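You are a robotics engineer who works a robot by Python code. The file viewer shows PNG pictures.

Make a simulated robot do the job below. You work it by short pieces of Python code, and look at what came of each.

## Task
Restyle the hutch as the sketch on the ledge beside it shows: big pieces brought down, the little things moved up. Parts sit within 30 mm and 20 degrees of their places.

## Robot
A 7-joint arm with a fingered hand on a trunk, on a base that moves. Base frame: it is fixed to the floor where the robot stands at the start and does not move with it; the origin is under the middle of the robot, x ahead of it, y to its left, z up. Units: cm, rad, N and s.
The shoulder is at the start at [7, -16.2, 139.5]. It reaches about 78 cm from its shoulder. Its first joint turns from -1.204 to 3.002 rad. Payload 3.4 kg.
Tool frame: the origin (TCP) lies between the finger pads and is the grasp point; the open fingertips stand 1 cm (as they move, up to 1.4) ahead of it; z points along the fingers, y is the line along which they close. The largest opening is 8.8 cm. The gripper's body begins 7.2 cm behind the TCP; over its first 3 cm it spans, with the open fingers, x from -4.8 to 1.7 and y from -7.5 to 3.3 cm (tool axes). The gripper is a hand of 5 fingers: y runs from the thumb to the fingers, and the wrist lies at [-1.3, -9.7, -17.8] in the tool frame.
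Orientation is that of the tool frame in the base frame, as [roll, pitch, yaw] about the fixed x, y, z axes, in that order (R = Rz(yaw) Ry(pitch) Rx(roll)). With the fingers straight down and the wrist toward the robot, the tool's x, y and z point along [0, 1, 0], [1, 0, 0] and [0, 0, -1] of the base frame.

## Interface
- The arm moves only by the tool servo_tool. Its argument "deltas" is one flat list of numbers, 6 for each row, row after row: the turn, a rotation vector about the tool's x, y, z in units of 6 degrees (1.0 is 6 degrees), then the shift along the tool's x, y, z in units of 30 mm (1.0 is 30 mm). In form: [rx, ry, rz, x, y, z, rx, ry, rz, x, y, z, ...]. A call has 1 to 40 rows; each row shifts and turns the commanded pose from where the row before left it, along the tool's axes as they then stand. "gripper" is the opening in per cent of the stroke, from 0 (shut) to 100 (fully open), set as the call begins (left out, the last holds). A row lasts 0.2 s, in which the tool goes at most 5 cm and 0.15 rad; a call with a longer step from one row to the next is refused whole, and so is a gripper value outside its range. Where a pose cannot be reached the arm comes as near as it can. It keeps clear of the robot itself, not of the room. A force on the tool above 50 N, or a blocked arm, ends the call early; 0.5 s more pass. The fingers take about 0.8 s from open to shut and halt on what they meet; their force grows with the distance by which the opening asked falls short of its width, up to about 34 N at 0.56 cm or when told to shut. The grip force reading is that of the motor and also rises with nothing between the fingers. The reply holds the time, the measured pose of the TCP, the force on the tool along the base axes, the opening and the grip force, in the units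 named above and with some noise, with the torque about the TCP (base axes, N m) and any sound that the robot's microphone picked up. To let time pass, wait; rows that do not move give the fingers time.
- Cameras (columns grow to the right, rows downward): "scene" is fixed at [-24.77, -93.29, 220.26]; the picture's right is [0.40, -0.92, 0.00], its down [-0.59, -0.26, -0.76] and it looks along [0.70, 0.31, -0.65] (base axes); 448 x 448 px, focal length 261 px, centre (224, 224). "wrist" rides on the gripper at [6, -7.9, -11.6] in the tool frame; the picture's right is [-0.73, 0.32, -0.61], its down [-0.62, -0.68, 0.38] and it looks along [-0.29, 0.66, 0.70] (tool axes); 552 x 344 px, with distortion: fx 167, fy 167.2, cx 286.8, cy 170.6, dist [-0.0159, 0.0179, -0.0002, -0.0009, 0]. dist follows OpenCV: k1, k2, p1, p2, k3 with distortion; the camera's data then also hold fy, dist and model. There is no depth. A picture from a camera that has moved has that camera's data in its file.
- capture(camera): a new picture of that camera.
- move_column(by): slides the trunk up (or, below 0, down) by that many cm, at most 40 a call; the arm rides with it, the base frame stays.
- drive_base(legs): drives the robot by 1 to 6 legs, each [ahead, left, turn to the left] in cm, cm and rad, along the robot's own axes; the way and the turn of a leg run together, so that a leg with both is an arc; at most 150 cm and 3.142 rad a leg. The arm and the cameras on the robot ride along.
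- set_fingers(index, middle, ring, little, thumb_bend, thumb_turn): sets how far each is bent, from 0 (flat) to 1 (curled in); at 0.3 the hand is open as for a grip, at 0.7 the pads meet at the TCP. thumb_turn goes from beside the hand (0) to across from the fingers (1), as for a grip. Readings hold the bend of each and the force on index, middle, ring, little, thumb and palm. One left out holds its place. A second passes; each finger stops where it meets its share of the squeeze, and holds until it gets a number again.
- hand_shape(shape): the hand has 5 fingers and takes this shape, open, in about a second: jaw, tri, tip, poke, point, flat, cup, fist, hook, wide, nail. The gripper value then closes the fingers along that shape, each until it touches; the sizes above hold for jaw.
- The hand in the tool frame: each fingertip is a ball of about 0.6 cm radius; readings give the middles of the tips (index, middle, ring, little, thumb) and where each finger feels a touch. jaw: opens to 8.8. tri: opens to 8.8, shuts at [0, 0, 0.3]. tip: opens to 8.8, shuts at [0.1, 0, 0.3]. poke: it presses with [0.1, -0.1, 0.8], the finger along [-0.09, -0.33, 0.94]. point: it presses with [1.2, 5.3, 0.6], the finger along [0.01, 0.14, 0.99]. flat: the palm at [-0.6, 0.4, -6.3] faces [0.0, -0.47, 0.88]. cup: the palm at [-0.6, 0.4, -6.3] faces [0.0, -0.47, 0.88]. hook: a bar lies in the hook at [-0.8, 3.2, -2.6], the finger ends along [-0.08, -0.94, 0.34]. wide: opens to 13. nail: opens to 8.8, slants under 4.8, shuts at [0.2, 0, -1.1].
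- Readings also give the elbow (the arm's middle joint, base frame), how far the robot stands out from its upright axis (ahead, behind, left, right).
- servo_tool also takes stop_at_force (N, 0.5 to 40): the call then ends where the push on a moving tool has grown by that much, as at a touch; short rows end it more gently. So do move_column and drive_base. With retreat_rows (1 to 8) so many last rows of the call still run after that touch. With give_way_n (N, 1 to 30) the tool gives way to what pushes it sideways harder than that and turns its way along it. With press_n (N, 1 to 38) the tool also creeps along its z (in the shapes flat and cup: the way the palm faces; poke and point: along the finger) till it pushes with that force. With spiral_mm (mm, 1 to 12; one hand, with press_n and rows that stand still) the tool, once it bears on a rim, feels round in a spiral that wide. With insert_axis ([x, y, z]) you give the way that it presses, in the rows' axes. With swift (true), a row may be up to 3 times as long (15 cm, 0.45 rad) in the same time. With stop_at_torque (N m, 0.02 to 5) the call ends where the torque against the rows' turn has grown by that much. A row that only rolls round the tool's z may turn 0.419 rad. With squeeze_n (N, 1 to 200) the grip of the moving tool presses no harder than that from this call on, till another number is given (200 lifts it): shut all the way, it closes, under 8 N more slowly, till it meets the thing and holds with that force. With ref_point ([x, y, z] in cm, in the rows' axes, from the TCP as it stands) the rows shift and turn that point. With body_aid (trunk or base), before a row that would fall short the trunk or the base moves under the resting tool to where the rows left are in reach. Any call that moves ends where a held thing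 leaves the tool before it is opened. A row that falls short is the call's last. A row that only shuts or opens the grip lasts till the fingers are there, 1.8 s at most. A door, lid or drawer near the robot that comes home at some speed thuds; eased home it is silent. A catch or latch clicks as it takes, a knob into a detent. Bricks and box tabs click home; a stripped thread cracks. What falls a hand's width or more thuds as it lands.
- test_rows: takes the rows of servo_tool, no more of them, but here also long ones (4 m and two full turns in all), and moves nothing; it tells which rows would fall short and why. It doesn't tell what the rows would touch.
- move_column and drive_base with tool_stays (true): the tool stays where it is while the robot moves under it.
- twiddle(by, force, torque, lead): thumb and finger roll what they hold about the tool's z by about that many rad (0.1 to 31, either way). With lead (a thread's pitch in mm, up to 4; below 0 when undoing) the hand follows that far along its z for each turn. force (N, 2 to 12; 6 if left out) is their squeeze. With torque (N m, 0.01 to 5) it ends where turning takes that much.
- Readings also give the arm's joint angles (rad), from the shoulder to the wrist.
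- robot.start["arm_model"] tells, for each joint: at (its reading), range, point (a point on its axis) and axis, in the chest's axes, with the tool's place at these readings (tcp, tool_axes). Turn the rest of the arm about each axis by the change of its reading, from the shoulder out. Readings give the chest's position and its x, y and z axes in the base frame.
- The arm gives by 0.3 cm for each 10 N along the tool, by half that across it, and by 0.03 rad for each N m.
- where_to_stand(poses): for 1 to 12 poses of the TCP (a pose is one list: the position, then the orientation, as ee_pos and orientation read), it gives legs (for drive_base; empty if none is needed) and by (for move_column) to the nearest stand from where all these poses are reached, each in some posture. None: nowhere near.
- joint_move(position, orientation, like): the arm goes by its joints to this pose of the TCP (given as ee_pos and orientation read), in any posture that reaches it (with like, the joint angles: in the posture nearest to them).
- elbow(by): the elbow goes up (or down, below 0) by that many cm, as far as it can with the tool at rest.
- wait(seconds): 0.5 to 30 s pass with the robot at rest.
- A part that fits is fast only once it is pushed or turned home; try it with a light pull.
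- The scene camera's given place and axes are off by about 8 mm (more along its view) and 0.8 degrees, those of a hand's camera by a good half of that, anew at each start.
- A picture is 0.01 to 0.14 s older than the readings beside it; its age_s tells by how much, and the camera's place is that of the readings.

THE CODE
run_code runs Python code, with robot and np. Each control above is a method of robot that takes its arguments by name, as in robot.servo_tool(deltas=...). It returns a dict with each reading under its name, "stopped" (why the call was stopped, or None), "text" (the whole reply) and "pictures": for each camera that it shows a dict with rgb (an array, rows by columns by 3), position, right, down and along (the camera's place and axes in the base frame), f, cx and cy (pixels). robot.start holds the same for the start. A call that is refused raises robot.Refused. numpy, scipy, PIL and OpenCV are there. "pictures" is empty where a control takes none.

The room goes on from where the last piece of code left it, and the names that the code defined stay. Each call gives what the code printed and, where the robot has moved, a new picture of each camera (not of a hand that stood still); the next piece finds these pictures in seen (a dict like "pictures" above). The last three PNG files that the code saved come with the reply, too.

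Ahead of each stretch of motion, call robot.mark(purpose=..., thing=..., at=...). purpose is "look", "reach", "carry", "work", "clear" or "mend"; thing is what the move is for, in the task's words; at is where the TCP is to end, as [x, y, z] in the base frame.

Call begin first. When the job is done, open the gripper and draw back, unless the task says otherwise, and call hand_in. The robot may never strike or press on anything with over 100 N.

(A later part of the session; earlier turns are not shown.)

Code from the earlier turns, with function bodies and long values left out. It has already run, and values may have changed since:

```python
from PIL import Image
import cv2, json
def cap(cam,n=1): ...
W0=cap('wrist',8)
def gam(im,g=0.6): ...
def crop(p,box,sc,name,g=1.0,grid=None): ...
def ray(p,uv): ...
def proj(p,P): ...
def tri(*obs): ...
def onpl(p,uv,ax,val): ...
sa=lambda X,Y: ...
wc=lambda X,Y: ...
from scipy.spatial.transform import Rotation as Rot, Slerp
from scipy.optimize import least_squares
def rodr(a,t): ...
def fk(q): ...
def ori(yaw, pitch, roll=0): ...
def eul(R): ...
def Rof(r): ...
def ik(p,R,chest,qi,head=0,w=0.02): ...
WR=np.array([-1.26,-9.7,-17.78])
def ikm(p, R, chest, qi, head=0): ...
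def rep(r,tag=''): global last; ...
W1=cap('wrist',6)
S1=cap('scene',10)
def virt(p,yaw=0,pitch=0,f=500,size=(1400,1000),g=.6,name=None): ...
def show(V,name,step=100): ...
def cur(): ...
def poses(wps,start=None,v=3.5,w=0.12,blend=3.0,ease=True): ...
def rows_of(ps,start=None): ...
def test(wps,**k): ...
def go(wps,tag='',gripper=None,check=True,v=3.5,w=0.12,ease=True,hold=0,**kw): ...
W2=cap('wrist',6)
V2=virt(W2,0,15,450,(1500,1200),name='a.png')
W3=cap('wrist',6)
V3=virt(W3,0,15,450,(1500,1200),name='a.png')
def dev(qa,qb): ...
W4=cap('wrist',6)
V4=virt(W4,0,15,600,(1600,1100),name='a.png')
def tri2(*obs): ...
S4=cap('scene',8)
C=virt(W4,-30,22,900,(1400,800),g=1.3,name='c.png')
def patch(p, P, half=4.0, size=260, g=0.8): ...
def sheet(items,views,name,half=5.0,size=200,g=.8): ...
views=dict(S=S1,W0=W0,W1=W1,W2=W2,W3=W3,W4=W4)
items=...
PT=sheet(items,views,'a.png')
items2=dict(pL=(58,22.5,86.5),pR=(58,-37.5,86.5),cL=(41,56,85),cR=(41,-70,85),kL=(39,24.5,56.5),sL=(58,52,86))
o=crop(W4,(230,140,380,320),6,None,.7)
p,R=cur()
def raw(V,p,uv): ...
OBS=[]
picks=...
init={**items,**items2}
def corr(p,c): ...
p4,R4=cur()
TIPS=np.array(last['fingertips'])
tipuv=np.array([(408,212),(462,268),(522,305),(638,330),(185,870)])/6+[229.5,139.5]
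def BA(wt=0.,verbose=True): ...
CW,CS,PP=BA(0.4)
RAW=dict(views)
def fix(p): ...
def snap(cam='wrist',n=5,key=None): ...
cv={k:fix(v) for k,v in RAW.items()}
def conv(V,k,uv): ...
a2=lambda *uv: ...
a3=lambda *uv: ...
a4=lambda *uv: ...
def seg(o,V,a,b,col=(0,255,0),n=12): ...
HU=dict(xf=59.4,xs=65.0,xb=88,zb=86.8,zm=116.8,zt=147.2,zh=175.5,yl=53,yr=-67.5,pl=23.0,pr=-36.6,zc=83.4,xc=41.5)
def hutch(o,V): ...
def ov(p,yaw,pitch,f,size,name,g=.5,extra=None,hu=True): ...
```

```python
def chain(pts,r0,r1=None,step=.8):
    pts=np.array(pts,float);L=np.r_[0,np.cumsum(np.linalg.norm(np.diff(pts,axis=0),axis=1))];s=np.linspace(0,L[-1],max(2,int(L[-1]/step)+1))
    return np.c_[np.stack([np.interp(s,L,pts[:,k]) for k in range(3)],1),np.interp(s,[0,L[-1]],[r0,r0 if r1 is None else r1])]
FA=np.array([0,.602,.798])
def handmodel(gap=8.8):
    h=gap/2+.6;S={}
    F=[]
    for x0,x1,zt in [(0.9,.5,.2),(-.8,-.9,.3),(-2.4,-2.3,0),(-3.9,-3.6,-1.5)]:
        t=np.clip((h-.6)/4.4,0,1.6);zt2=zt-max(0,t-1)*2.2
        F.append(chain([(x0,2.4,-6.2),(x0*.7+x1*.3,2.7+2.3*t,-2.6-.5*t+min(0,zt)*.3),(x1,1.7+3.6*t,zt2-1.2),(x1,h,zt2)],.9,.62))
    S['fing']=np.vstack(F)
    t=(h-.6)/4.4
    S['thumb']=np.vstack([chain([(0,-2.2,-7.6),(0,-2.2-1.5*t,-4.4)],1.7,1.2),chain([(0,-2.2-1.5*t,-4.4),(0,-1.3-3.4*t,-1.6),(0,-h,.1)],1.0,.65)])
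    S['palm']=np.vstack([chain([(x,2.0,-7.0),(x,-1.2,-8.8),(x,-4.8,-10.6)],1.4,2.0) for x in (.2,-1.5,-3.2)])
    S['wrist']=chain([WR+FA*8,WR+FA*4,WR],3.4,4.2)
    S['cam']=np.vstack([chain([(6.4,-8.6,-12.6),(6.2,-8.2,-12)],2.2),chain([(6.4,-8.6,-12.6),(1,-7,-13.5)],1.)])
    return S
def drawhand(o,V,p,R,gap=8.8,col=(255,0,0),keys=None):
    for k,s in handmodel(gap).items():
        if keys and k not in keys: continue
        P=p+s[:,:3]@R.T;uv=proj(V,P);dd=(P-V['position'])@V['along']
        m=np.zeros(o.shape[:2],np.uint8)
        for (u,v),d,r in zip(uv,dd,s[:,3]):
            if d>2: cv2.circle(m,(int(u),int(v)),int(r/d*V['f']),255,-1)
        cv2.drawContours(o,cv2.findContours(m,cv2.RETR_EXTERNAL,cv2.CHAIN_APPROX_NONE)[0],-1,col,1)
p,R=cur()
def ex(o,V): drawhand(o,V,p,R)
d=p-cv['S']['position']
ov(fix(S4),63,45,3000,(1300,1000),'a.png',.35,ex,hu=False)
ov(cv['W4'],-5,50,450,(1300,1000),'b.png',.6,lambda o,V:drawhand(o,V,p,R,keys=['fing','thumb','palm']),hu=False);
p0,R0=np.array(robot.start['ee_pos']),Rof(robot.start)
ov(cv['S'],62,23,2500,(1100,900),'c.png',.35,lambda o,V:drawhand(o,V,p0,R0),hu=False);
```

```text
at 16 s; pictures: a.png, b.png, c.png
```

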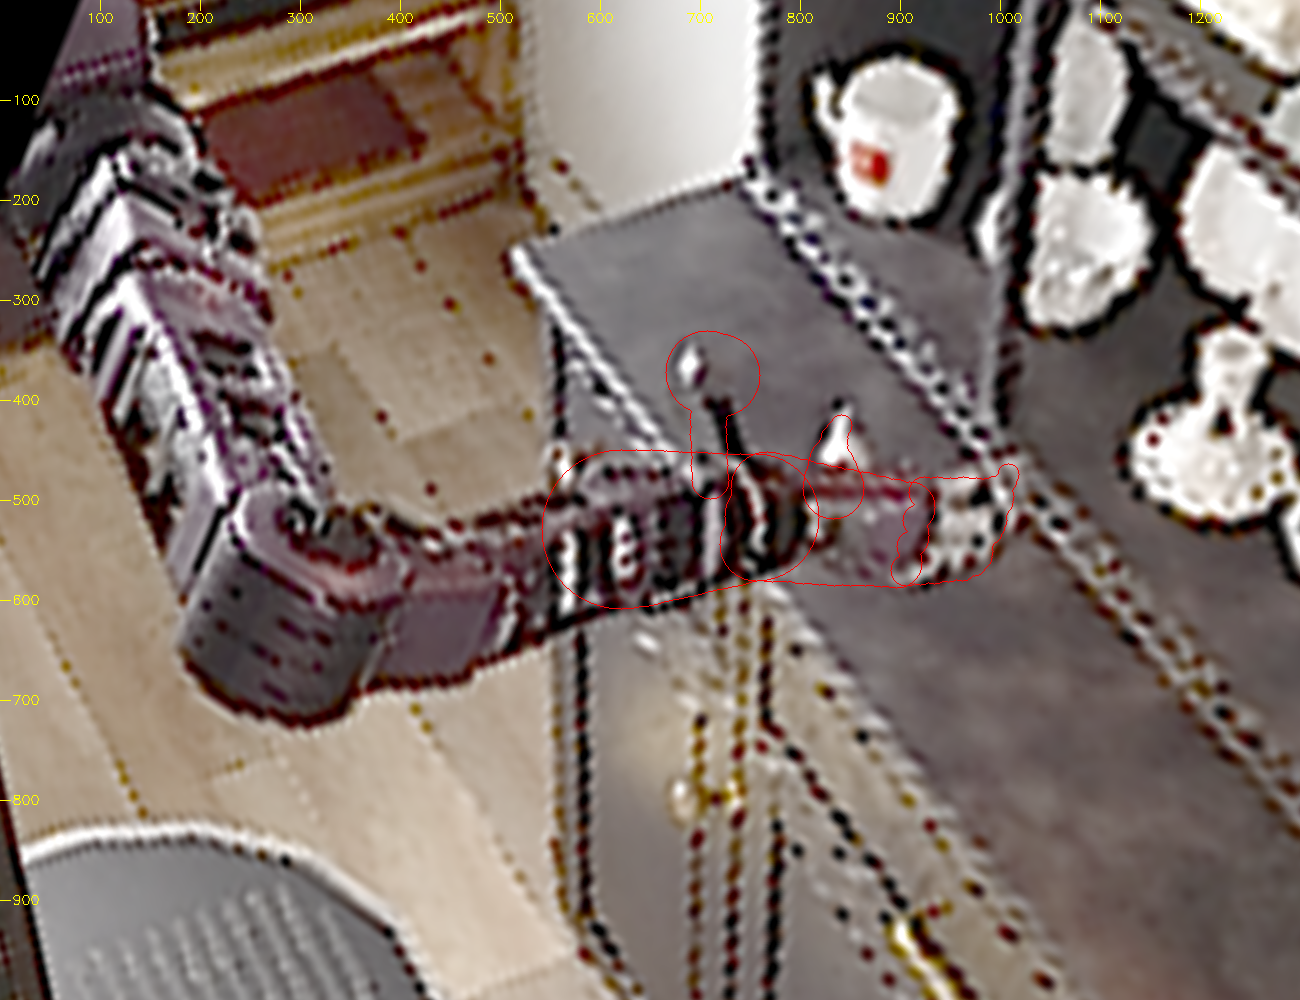

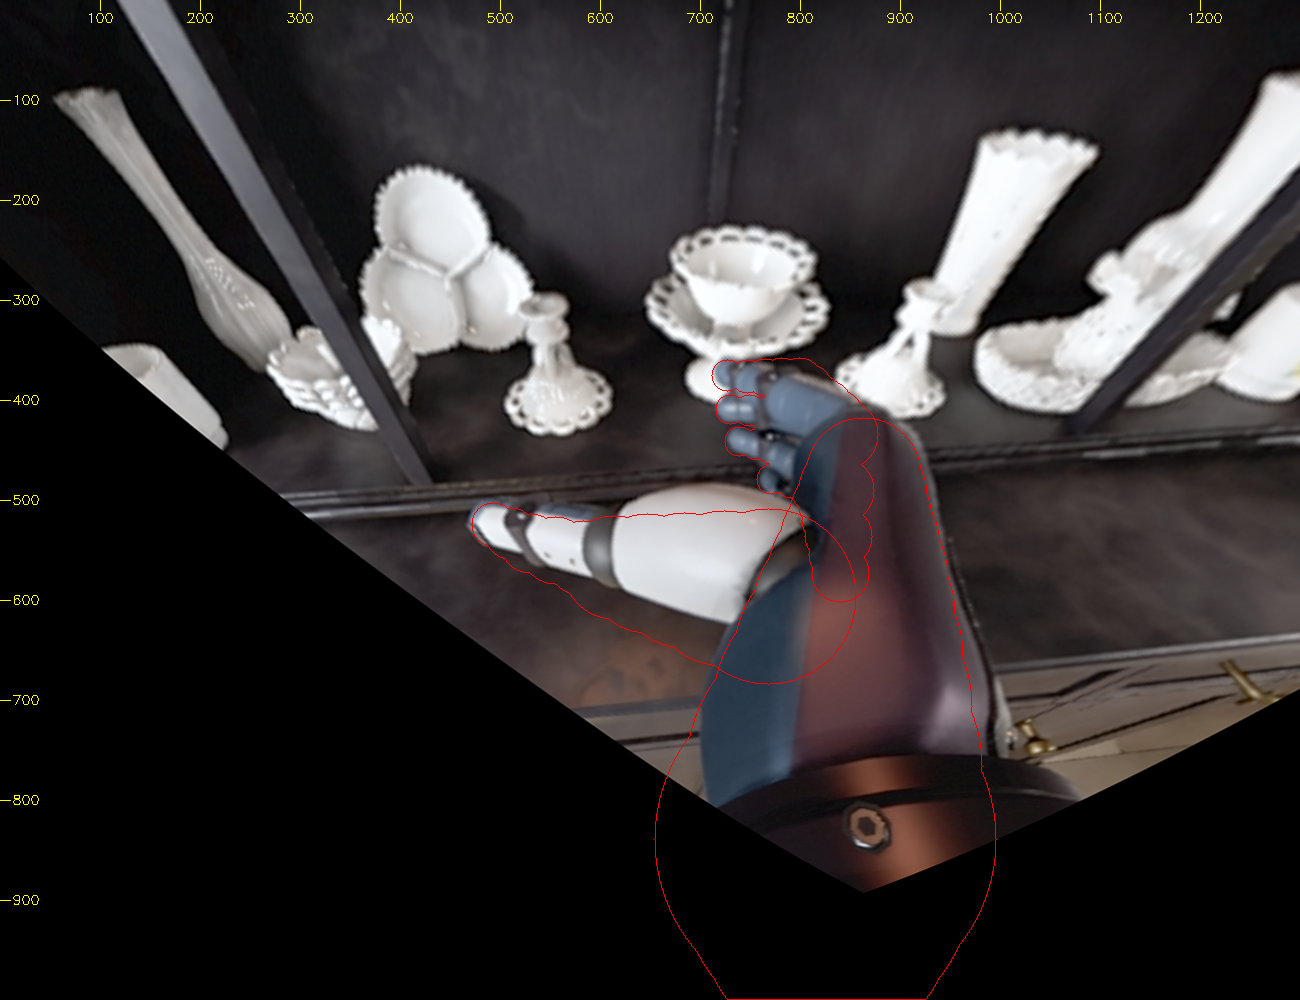

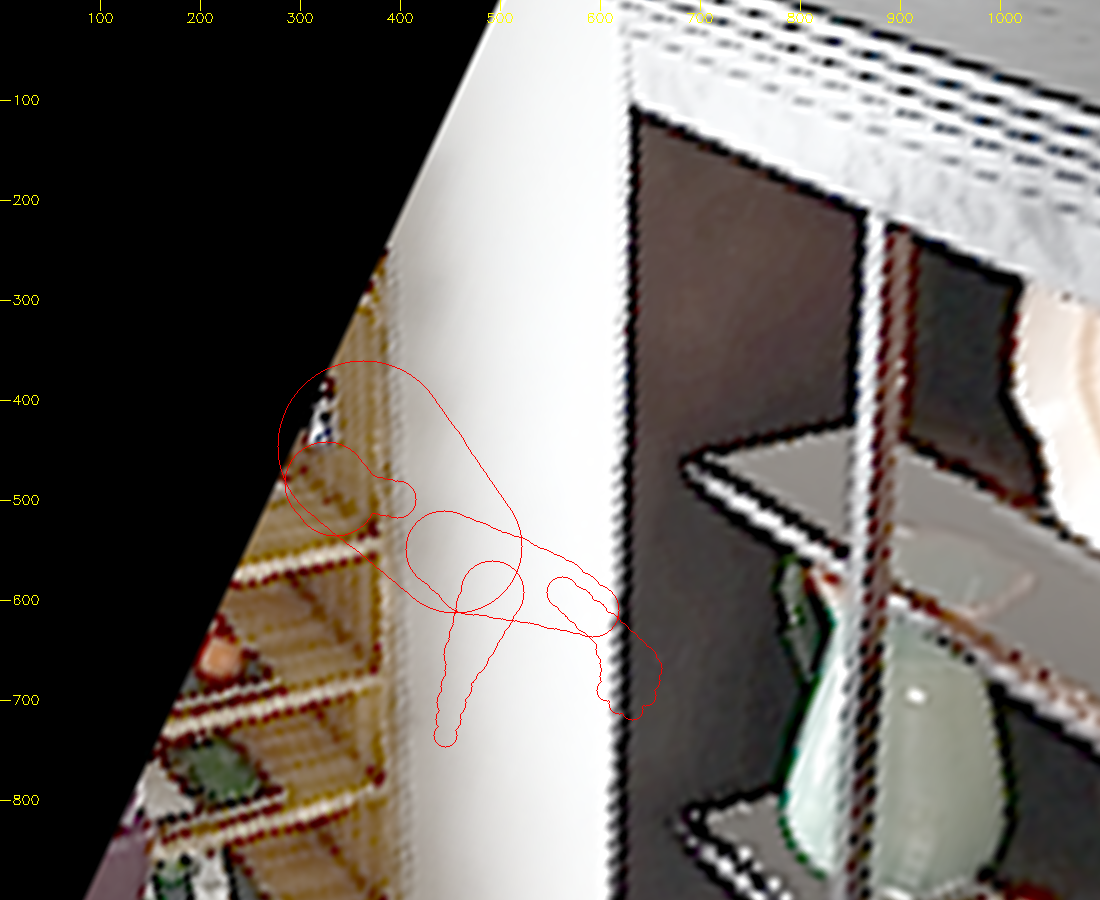

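```python
HYAW=0.0125
def hx(y): return -HYAW*(y-23)
ZB,ZM,ZT=86.7,116.9,147.3
PROF=dict(
mug=[(0,3.2),(1.2,3.3),(1.6,3.9),(8.2,4.0)],
candle=[(0,4.9),(1,4.9),(1.5,3.6),(4,1.8),(6.3,1.2),(6.6,1.7),(8.3,1.6),(9.2,2.0)],
bud=[(0,2.2),(2,2.9),(5,3.3),(8,2.3),(11,1.3),(16,1.1),(21.5,1.7)],
bulb=[(0,4.0),(1.5,3.6),(4,4.8),(7,5.1),(10,4.2),(12,3.0),(18,3.1),(21.5,4.2)],
flared=[(0,3.6),(1.5,3.5),(2.5,2.8),(9,3.4),(14,4.0),(17.5,5.0)],
bowl=[(0,3.0),(1.5,3.2),(4.5,5.0),(8,5.6)],
compote=[(0,3.6),(1,3.2),(2.2,1.3),(3.5,1.4),(6,5),(8.3,7.6),(8.6,3),(10,4.2),(13,5.8)],
pitcher=[(0,6.8),(2,7.8),(5,8),(10,7.2),(17,5.3),(20,5.4),(24.5,6.9)],
jar=[(0,7.3),(16,5.2),(16.4,5.5),(17,5.2),(18.3,1),(19.3,.9),(20.2,1.6),(21.2,1)],
stand=[(0,5.0),(1.5,4.8),(2.5,3.9),(6,4.4),(8.8,4.2),(9,11.7),(11.3,11.7)],
crock=[(0,5.6),(1,5.6),(1.5,5.2),(15,5.2),(15.5,5.6),(17.3,5.6)],
cup=[(0,2.5),(3,4.5),(6.5,5)],
bowls=[(0,6),(4,9.8),(13.5,12.3),(13.6,10),(18,11.3),(18.1,9.5),(23,10.5)],
tube=[(0,4.0),(12.3,4.1)],
epv=[(1,2.5),(4,3.4),(7.5,3),(9,2.8),(11.5,5)],
butter=[(0,5),(2,5.5),(5.5,4),(6,1),(8,1.3)])
OBJ=dict(red=('mug',66.8,44.2,ZB),yel=('mug',67.5,-59,ZB),c1=('candle',70.5,12.1,ZB),c2=('candle',69.8,-21.3,ZB),bud=('bud',80,41.5,ZB),bulb=('bulb',81,-56,ZB),
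flared=('flared',81,-30,ZB),bowl=('bowl',71,28.5,ZB),compote=('compote',74,-4,ZB),pitcher=('pitcher',75,37,ZM),jar=('jar',74.9,-11.8,ZT),stand=('stand',76,-53.5,ZM),
crock=('crock',78,-33,ZM),cup=('cup',75,-53,ZT),bowls=('bowls',75,-7.2,ZM),epv=('epv',69,-41,ZB),butter=('butter',72.8,19.1,ZM),t1=('tube',76,-28,ZT),t2=('tube',72,-35,ZT),t3=('tube',79,-36,ZT))
def prof_pts(pr,dz=.7,na=40):
    pr=np.array(pr,float);L=np.r_[0,np.cumsum(np.linalg.norm(np.diff(pr,axis=0),axis=1))];s=np.unique(np.r_[np.arange(0,L[-1],dz),L])
    z=np.interp(s,L,pr[:,0]);r=np.interp(s,L,pr[:,1]);a=np.linspace(0,2*np.pi,na,endpoint=False)
    return np.stack([r[:,None]*np.cos(a),r[:,None]*np.sin(a),z[:,None]+0*a],-1)
def drawobj(o,V,ob,col=(255,0,0)):
    P=prof_pts(PROF[ob[0]])+np.array(ob[1:4])
    if ((P.reshape(-1,3)-V['position'])@V['along']).min()<3: return
    uv=np.clip(proj(V,P.reshape(-1,3)),-8000,8000).reshape(P.shape[0],-1,2);m=np.zeros(o.shape[:2],np.uint8)
    for i in range(len(uv)-1): cv2.fillConvexPoly(m,cv2.convexHull(np.vstack([uv[i],uv[i+1]]).round().astype(np.int32)),255)
    cv2.drawContours(o,cv2.findContours(m,cv2.RETR_EXTERNAL,cv2.CHAIN_APPROX_NONE)[0],-1,col,1)
    cv2.polylines(o,[uv[-1].round().astype(np.int32)],True,(0,160,255),1)
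def allobj(o,V):
    for k,ob in OBJ.items(): drawobj(o,V,ob)
def osheet(names,vs,name,size=300,g=.75,half=None):
    rows=[];PT={}
    for n in names:
        ob=OBJ[n];pr=np.array(PROF[ob[0]]);c=np.array(ob[1:4])+[0,0,pr[:,0].max()/2];hf=half or max(pr[:,0].max()/2,pr[:,1].max())+3;row=[]
        for vn in vs:
            V=patch(cv[vn],c,hf,size,g);PT[n,vn]=V;o=V['rgb'].copy();drawobj(o,V,ob)
            cv2.putText(o,'%s %s %.0fpx/cm'%(n,vn,size/2/hf),(4,size-6),0,.4,(0,255,255),1);row.append(o)
        rows.append(np.hstack(row))
    Image.fromarray(np.vstack(rows)).save(name);return PT
vs=['S','W0','W1','W2','W3','W4']
osheet(['red','yel','c1','c2','bowl','compote'],vs,'a.png',250)
osheet(['bud','bulb','flared','epv','pitcher','jar'],vs,'b.png',250)
osheet(['stand','crock','cup','bowls','t1','t2'],vs,'c.png',250);
```

```text
at 16 s; pictures: a.png, b.png, c.png
```

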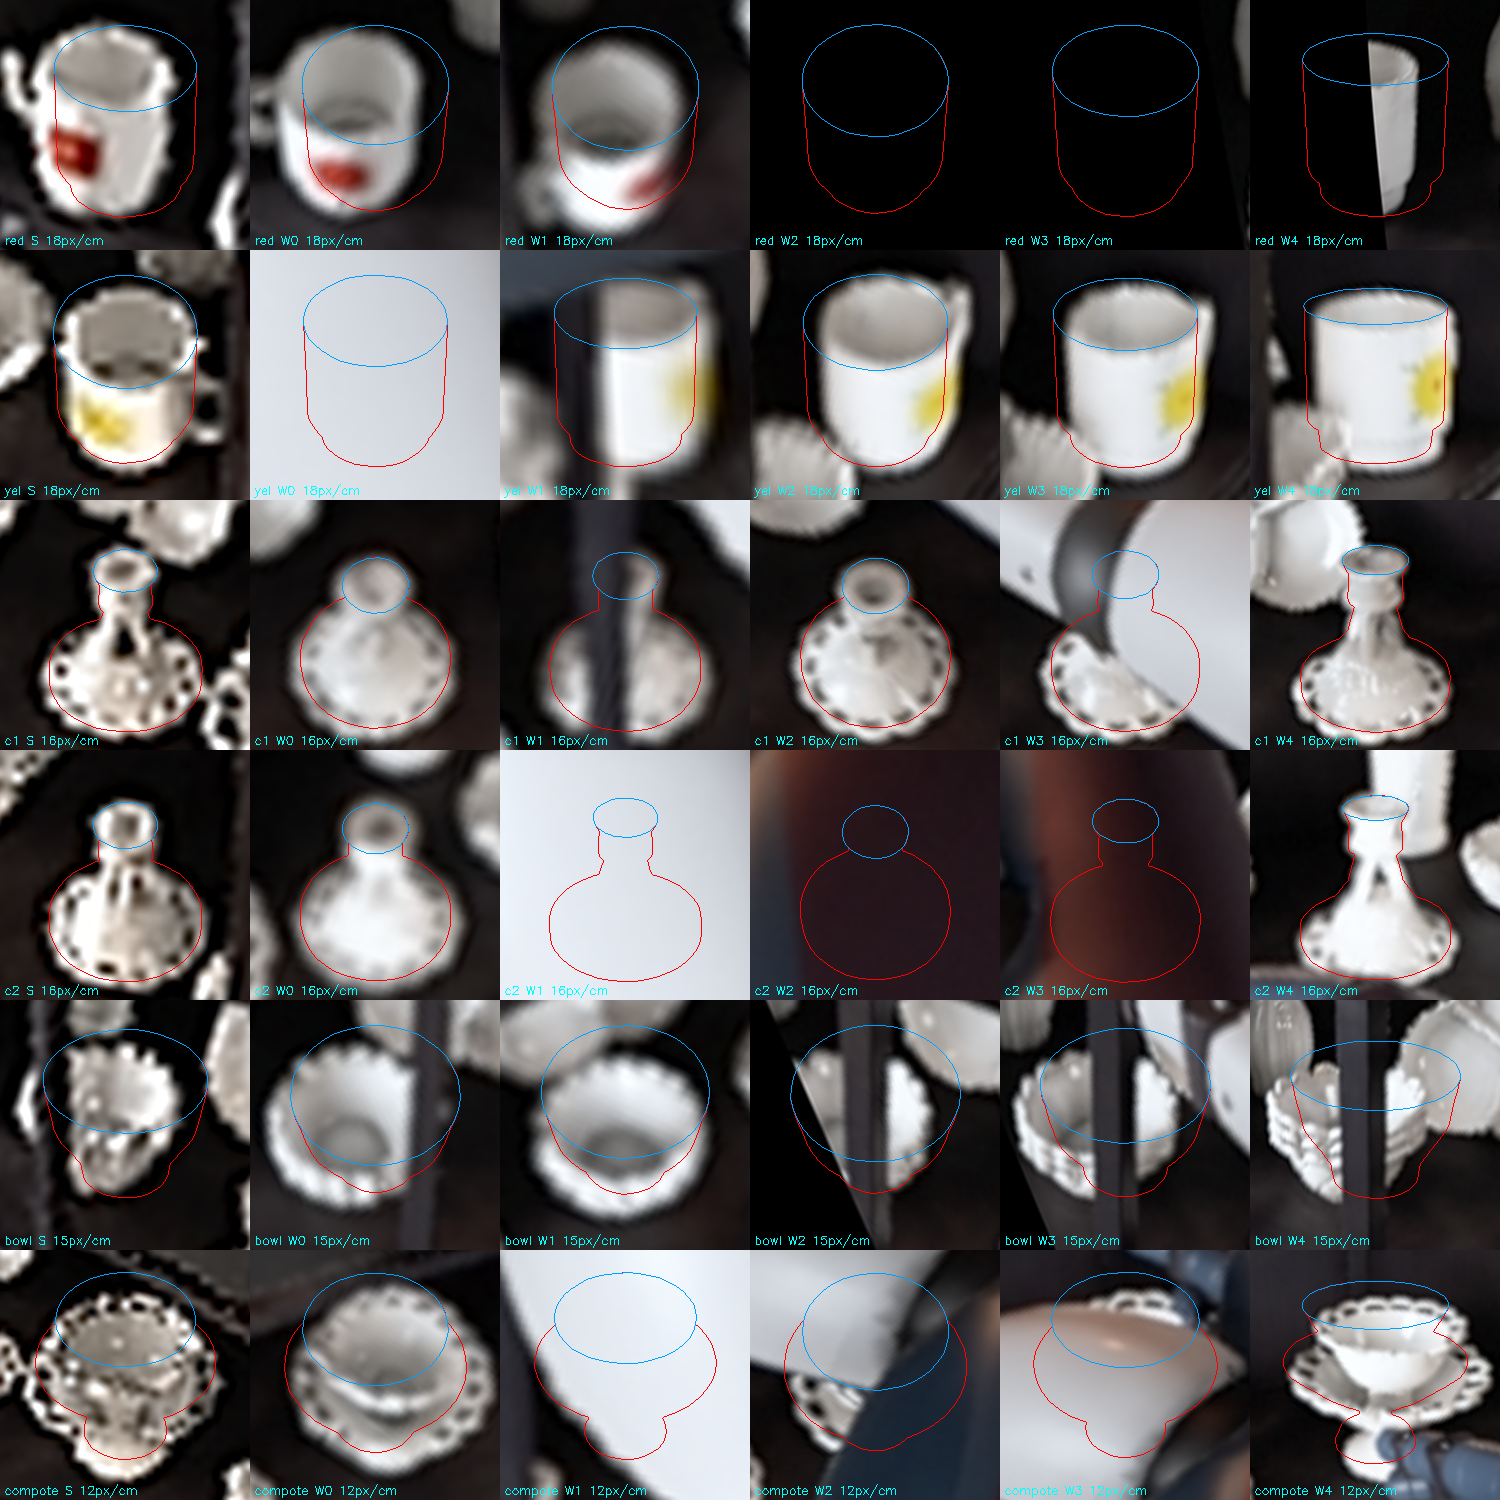

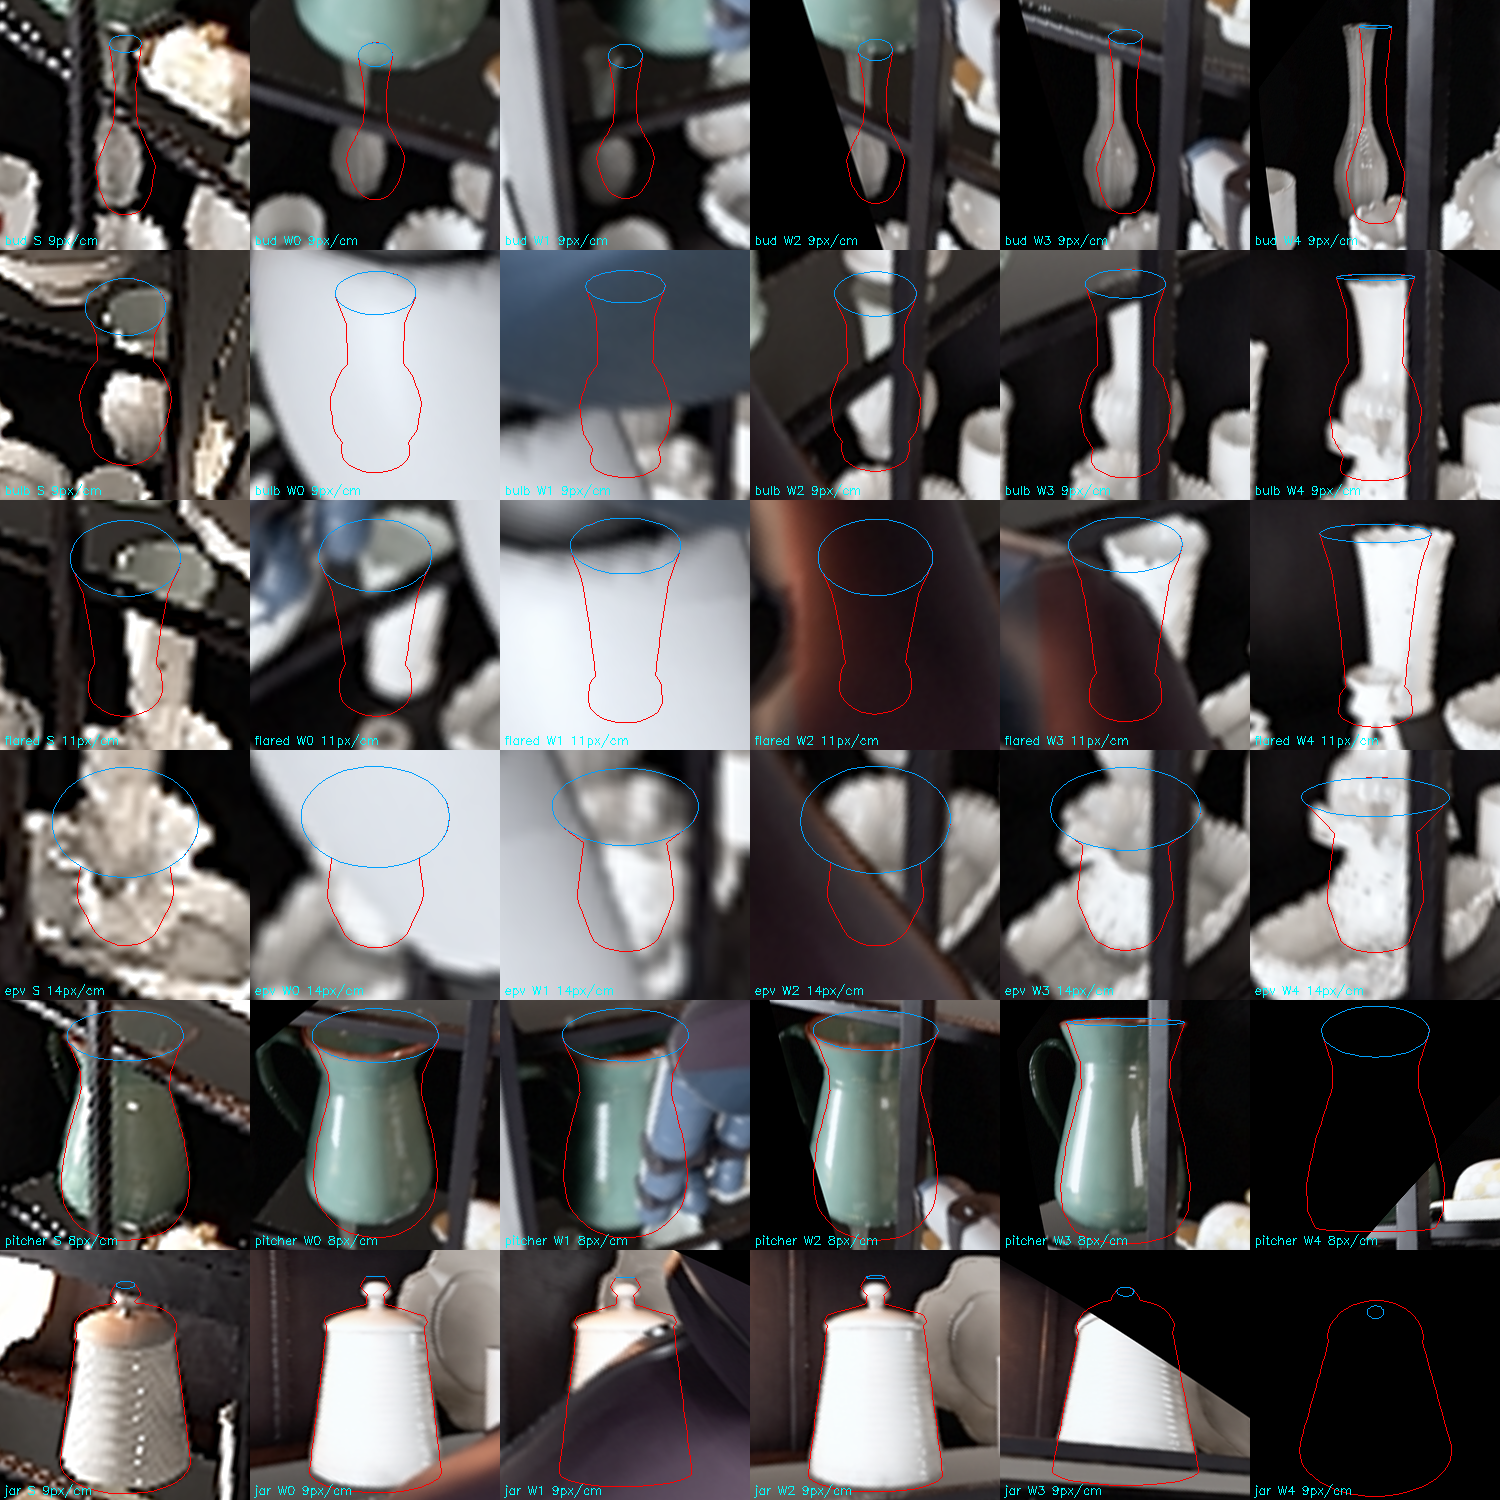

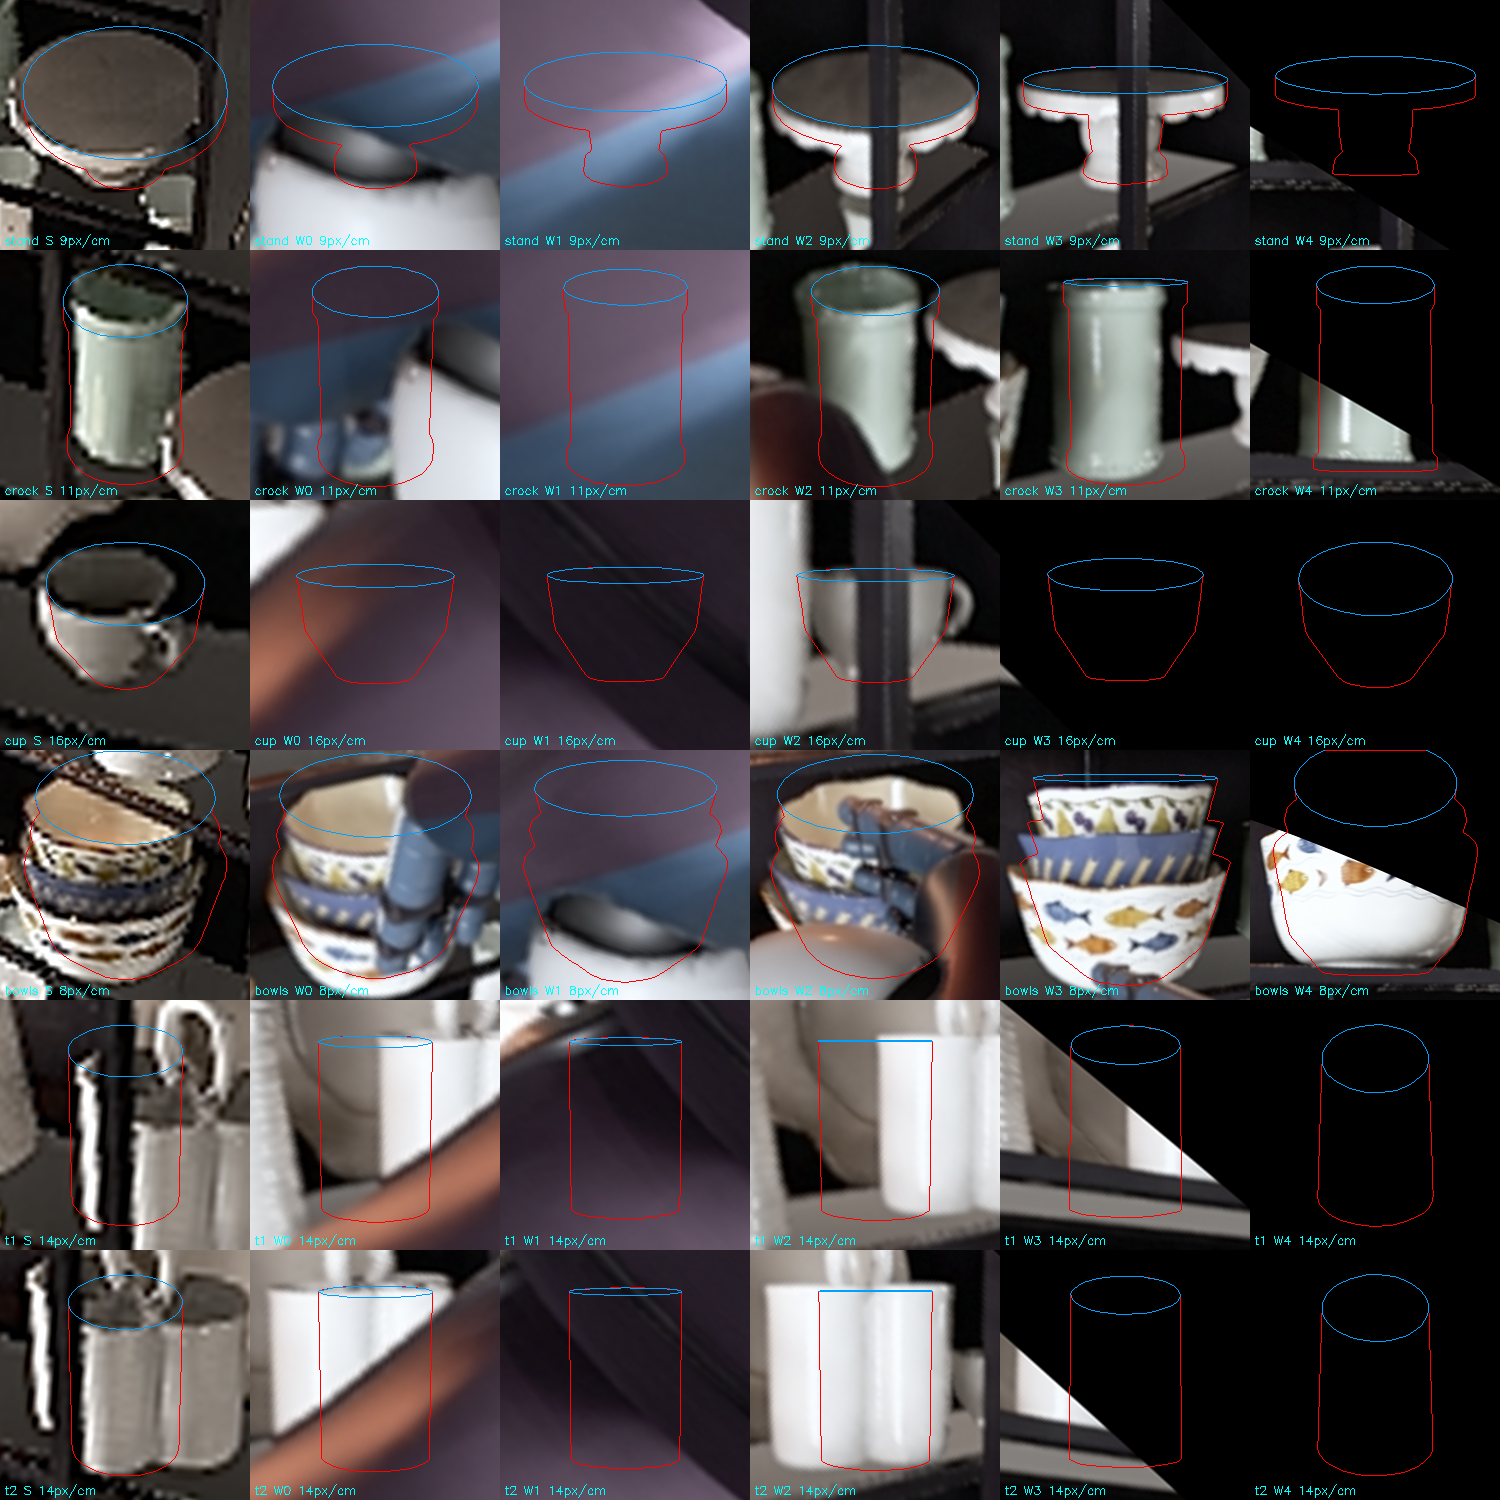

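```python
def axfit(n,offs,size=250,src=None,half=None):
    ob=OBJ[src or n];pr=np.array(PROF[ob[0]]);c=np.array(ob[1:4])+[0,0,pr[:,0].max()/2];hf=half or max(pr[:,0].max()/2,pr[:,1].max())+3
    A=[];b=[]
    for vn,px in offs.items():
        d=c[:2]-cv[vn]['position'][:2];d/=np.linalg.norm(d);r=np.array([d[1],-d[0]]);A.append(r);b.append(px/(size/2/hf))
    s=np.linalg.lstsq(np.vstack([A,.02*np.eye(2)]),np.r_[b,0,0],rcond=None)[0]
    print(n,c[:2]+s,'res',np.array(A)@s-b);return (OBJ[n][0],round(c[0]+s[0],1),round(c[1]+s[1],1),OBJ[n][3])
new={}
for n,o in dict(red=dict(S=-18,W0=-26,W1=-13),yel=dict(S=1,W2=8,W3=5,W4=6),bowl=dict(S=-18,W0=-27,W1=-6,W3=-27,W4=-26),compote=dict(S=-4,W0=10,W4=13),bud=dict(S=-7,W0=-16,W1=-19,W3=-14,W4=-15),
 bulb=dict(S=14,W4=3,W3=7),flared=dict(S=36,W0=30,W3=30,W4=28),pitcher=dict(S=0,W0=-4,W3=-5),stand=dict(S=-8,W2=0,W3=-2),crock=dict(S=-3,W2=-14,W3=-16,W4=-21),cup=dict(S=-20,W2=0),bowls=dict(S=-17,W0=-8,W2=-6,W3=-6),
 t1=dict(S=5,W0=58,W2=57),t2=dict(S=8,W2=22)).items(): new[n]=axfit(n,o)
new['t3']=axfit('t3',dict(S=75,W0=25),src='t2')
OBJ.update(new)
PROF['mug']=[(0,3.1),(1.2,3.2),(1.6,3.7),(8.0,3.75)];PROF['candle']=[(0,5.3),(.8,5.3),(1.5,3.8),(4,1.8),(6.3,1.2),(6.6,1.7),(8.3,1.6),(9.2,2.0)]
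PROF['flared']=[(0,3.2),(1.5,3.1),(2.5,2.6),(9,3.1),(14,3.7),(17.3,4.5)];PROF['bulb']=[(0,3.6),(1.5,3.2),(4,4.4),(7,4.7),(10,3.9),(12,2.6),(18,2.7),(21.3,3.8)]
PROF['bud']=[(0,1.9),(2,2.5),(5,2.9),(8,2.1),(11,1.2),(16,1.0),(21.5,1.6)];PROF['crock']=[(0,5.2),(1,5.2),(1.5,4.8),(15,4.8),(15.5,5.2),(17,5.2)];PROF['tube']=[(0,3.6),(12.5,3.7)]
PROF['cup']=[(0,2.2),(3,3.9),(6.5,4.3)];PROF['bowl']=[(0,2.8),(1.5,3.0),(4.5,5.0),(7.3,5.6)]
PROF['compote']=[(0,3.6),(1,3.2),(2.2,1.3),(3.5,1.4),(5.5,5),(7.5,8),(7.8,3),(9.5,4.2),(12.2,5.8)]
ov(cv['S'],41,33,1900,(1500,1400),'a.png',.55,allobj,hu=False)
ov(cv['W4'],-12,20,560,(1700,800),'b.png',.7,allobj,hu=False)
ov(cv['W2'],-25,15,750,(1500,1100),'c.png',.8,allobj,hu=False);
```

```text
red [66.13 45.31] res [-0.15  0.18 -0.08]
yel [ 67.19 -59.18] res [ 0.   -0.09  0.08  0.02]
bowl [70.05 29.93] res [-0.39  0.25 -0.24  0.15  0.08]
compote [72.85 -4.64] res [ 0.03  0.19 -0.2 ]
bud [80.41 43.63] res [-0.2  -0.03 -0.06  0.06  0.19]
bulb [ 81.48 -57.47] res [ 0.01  0.18 -0.19]
flared [ 81.36 -33.72] res [-0.01 -0.18  0.06  0.12]
pitcher [75.53 37.86] res [-0.1  -0.12  0.21]
stand [ 75.5  -52.69] res [ 0.   -0.12  0.12]
crock [ 79.24 -31.96] res [ 0.02 -0.28 -0.09  0.36]
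cup [ 74.17 -51.96] res [ 0. -0.]
bowls [73.53 -5.84] res [ 0.09  0.38 -0.21 -0.21]
t1 [ 72.59 -30.68] res [ 0.    0.02 -0.02]
t2 [ 71.02 -36.29] res [-0. -0.]
t3 [ 74.21 -40.08] res [-0. -0.]
at 16 s; pictures: a.png, b.png, c.png
```

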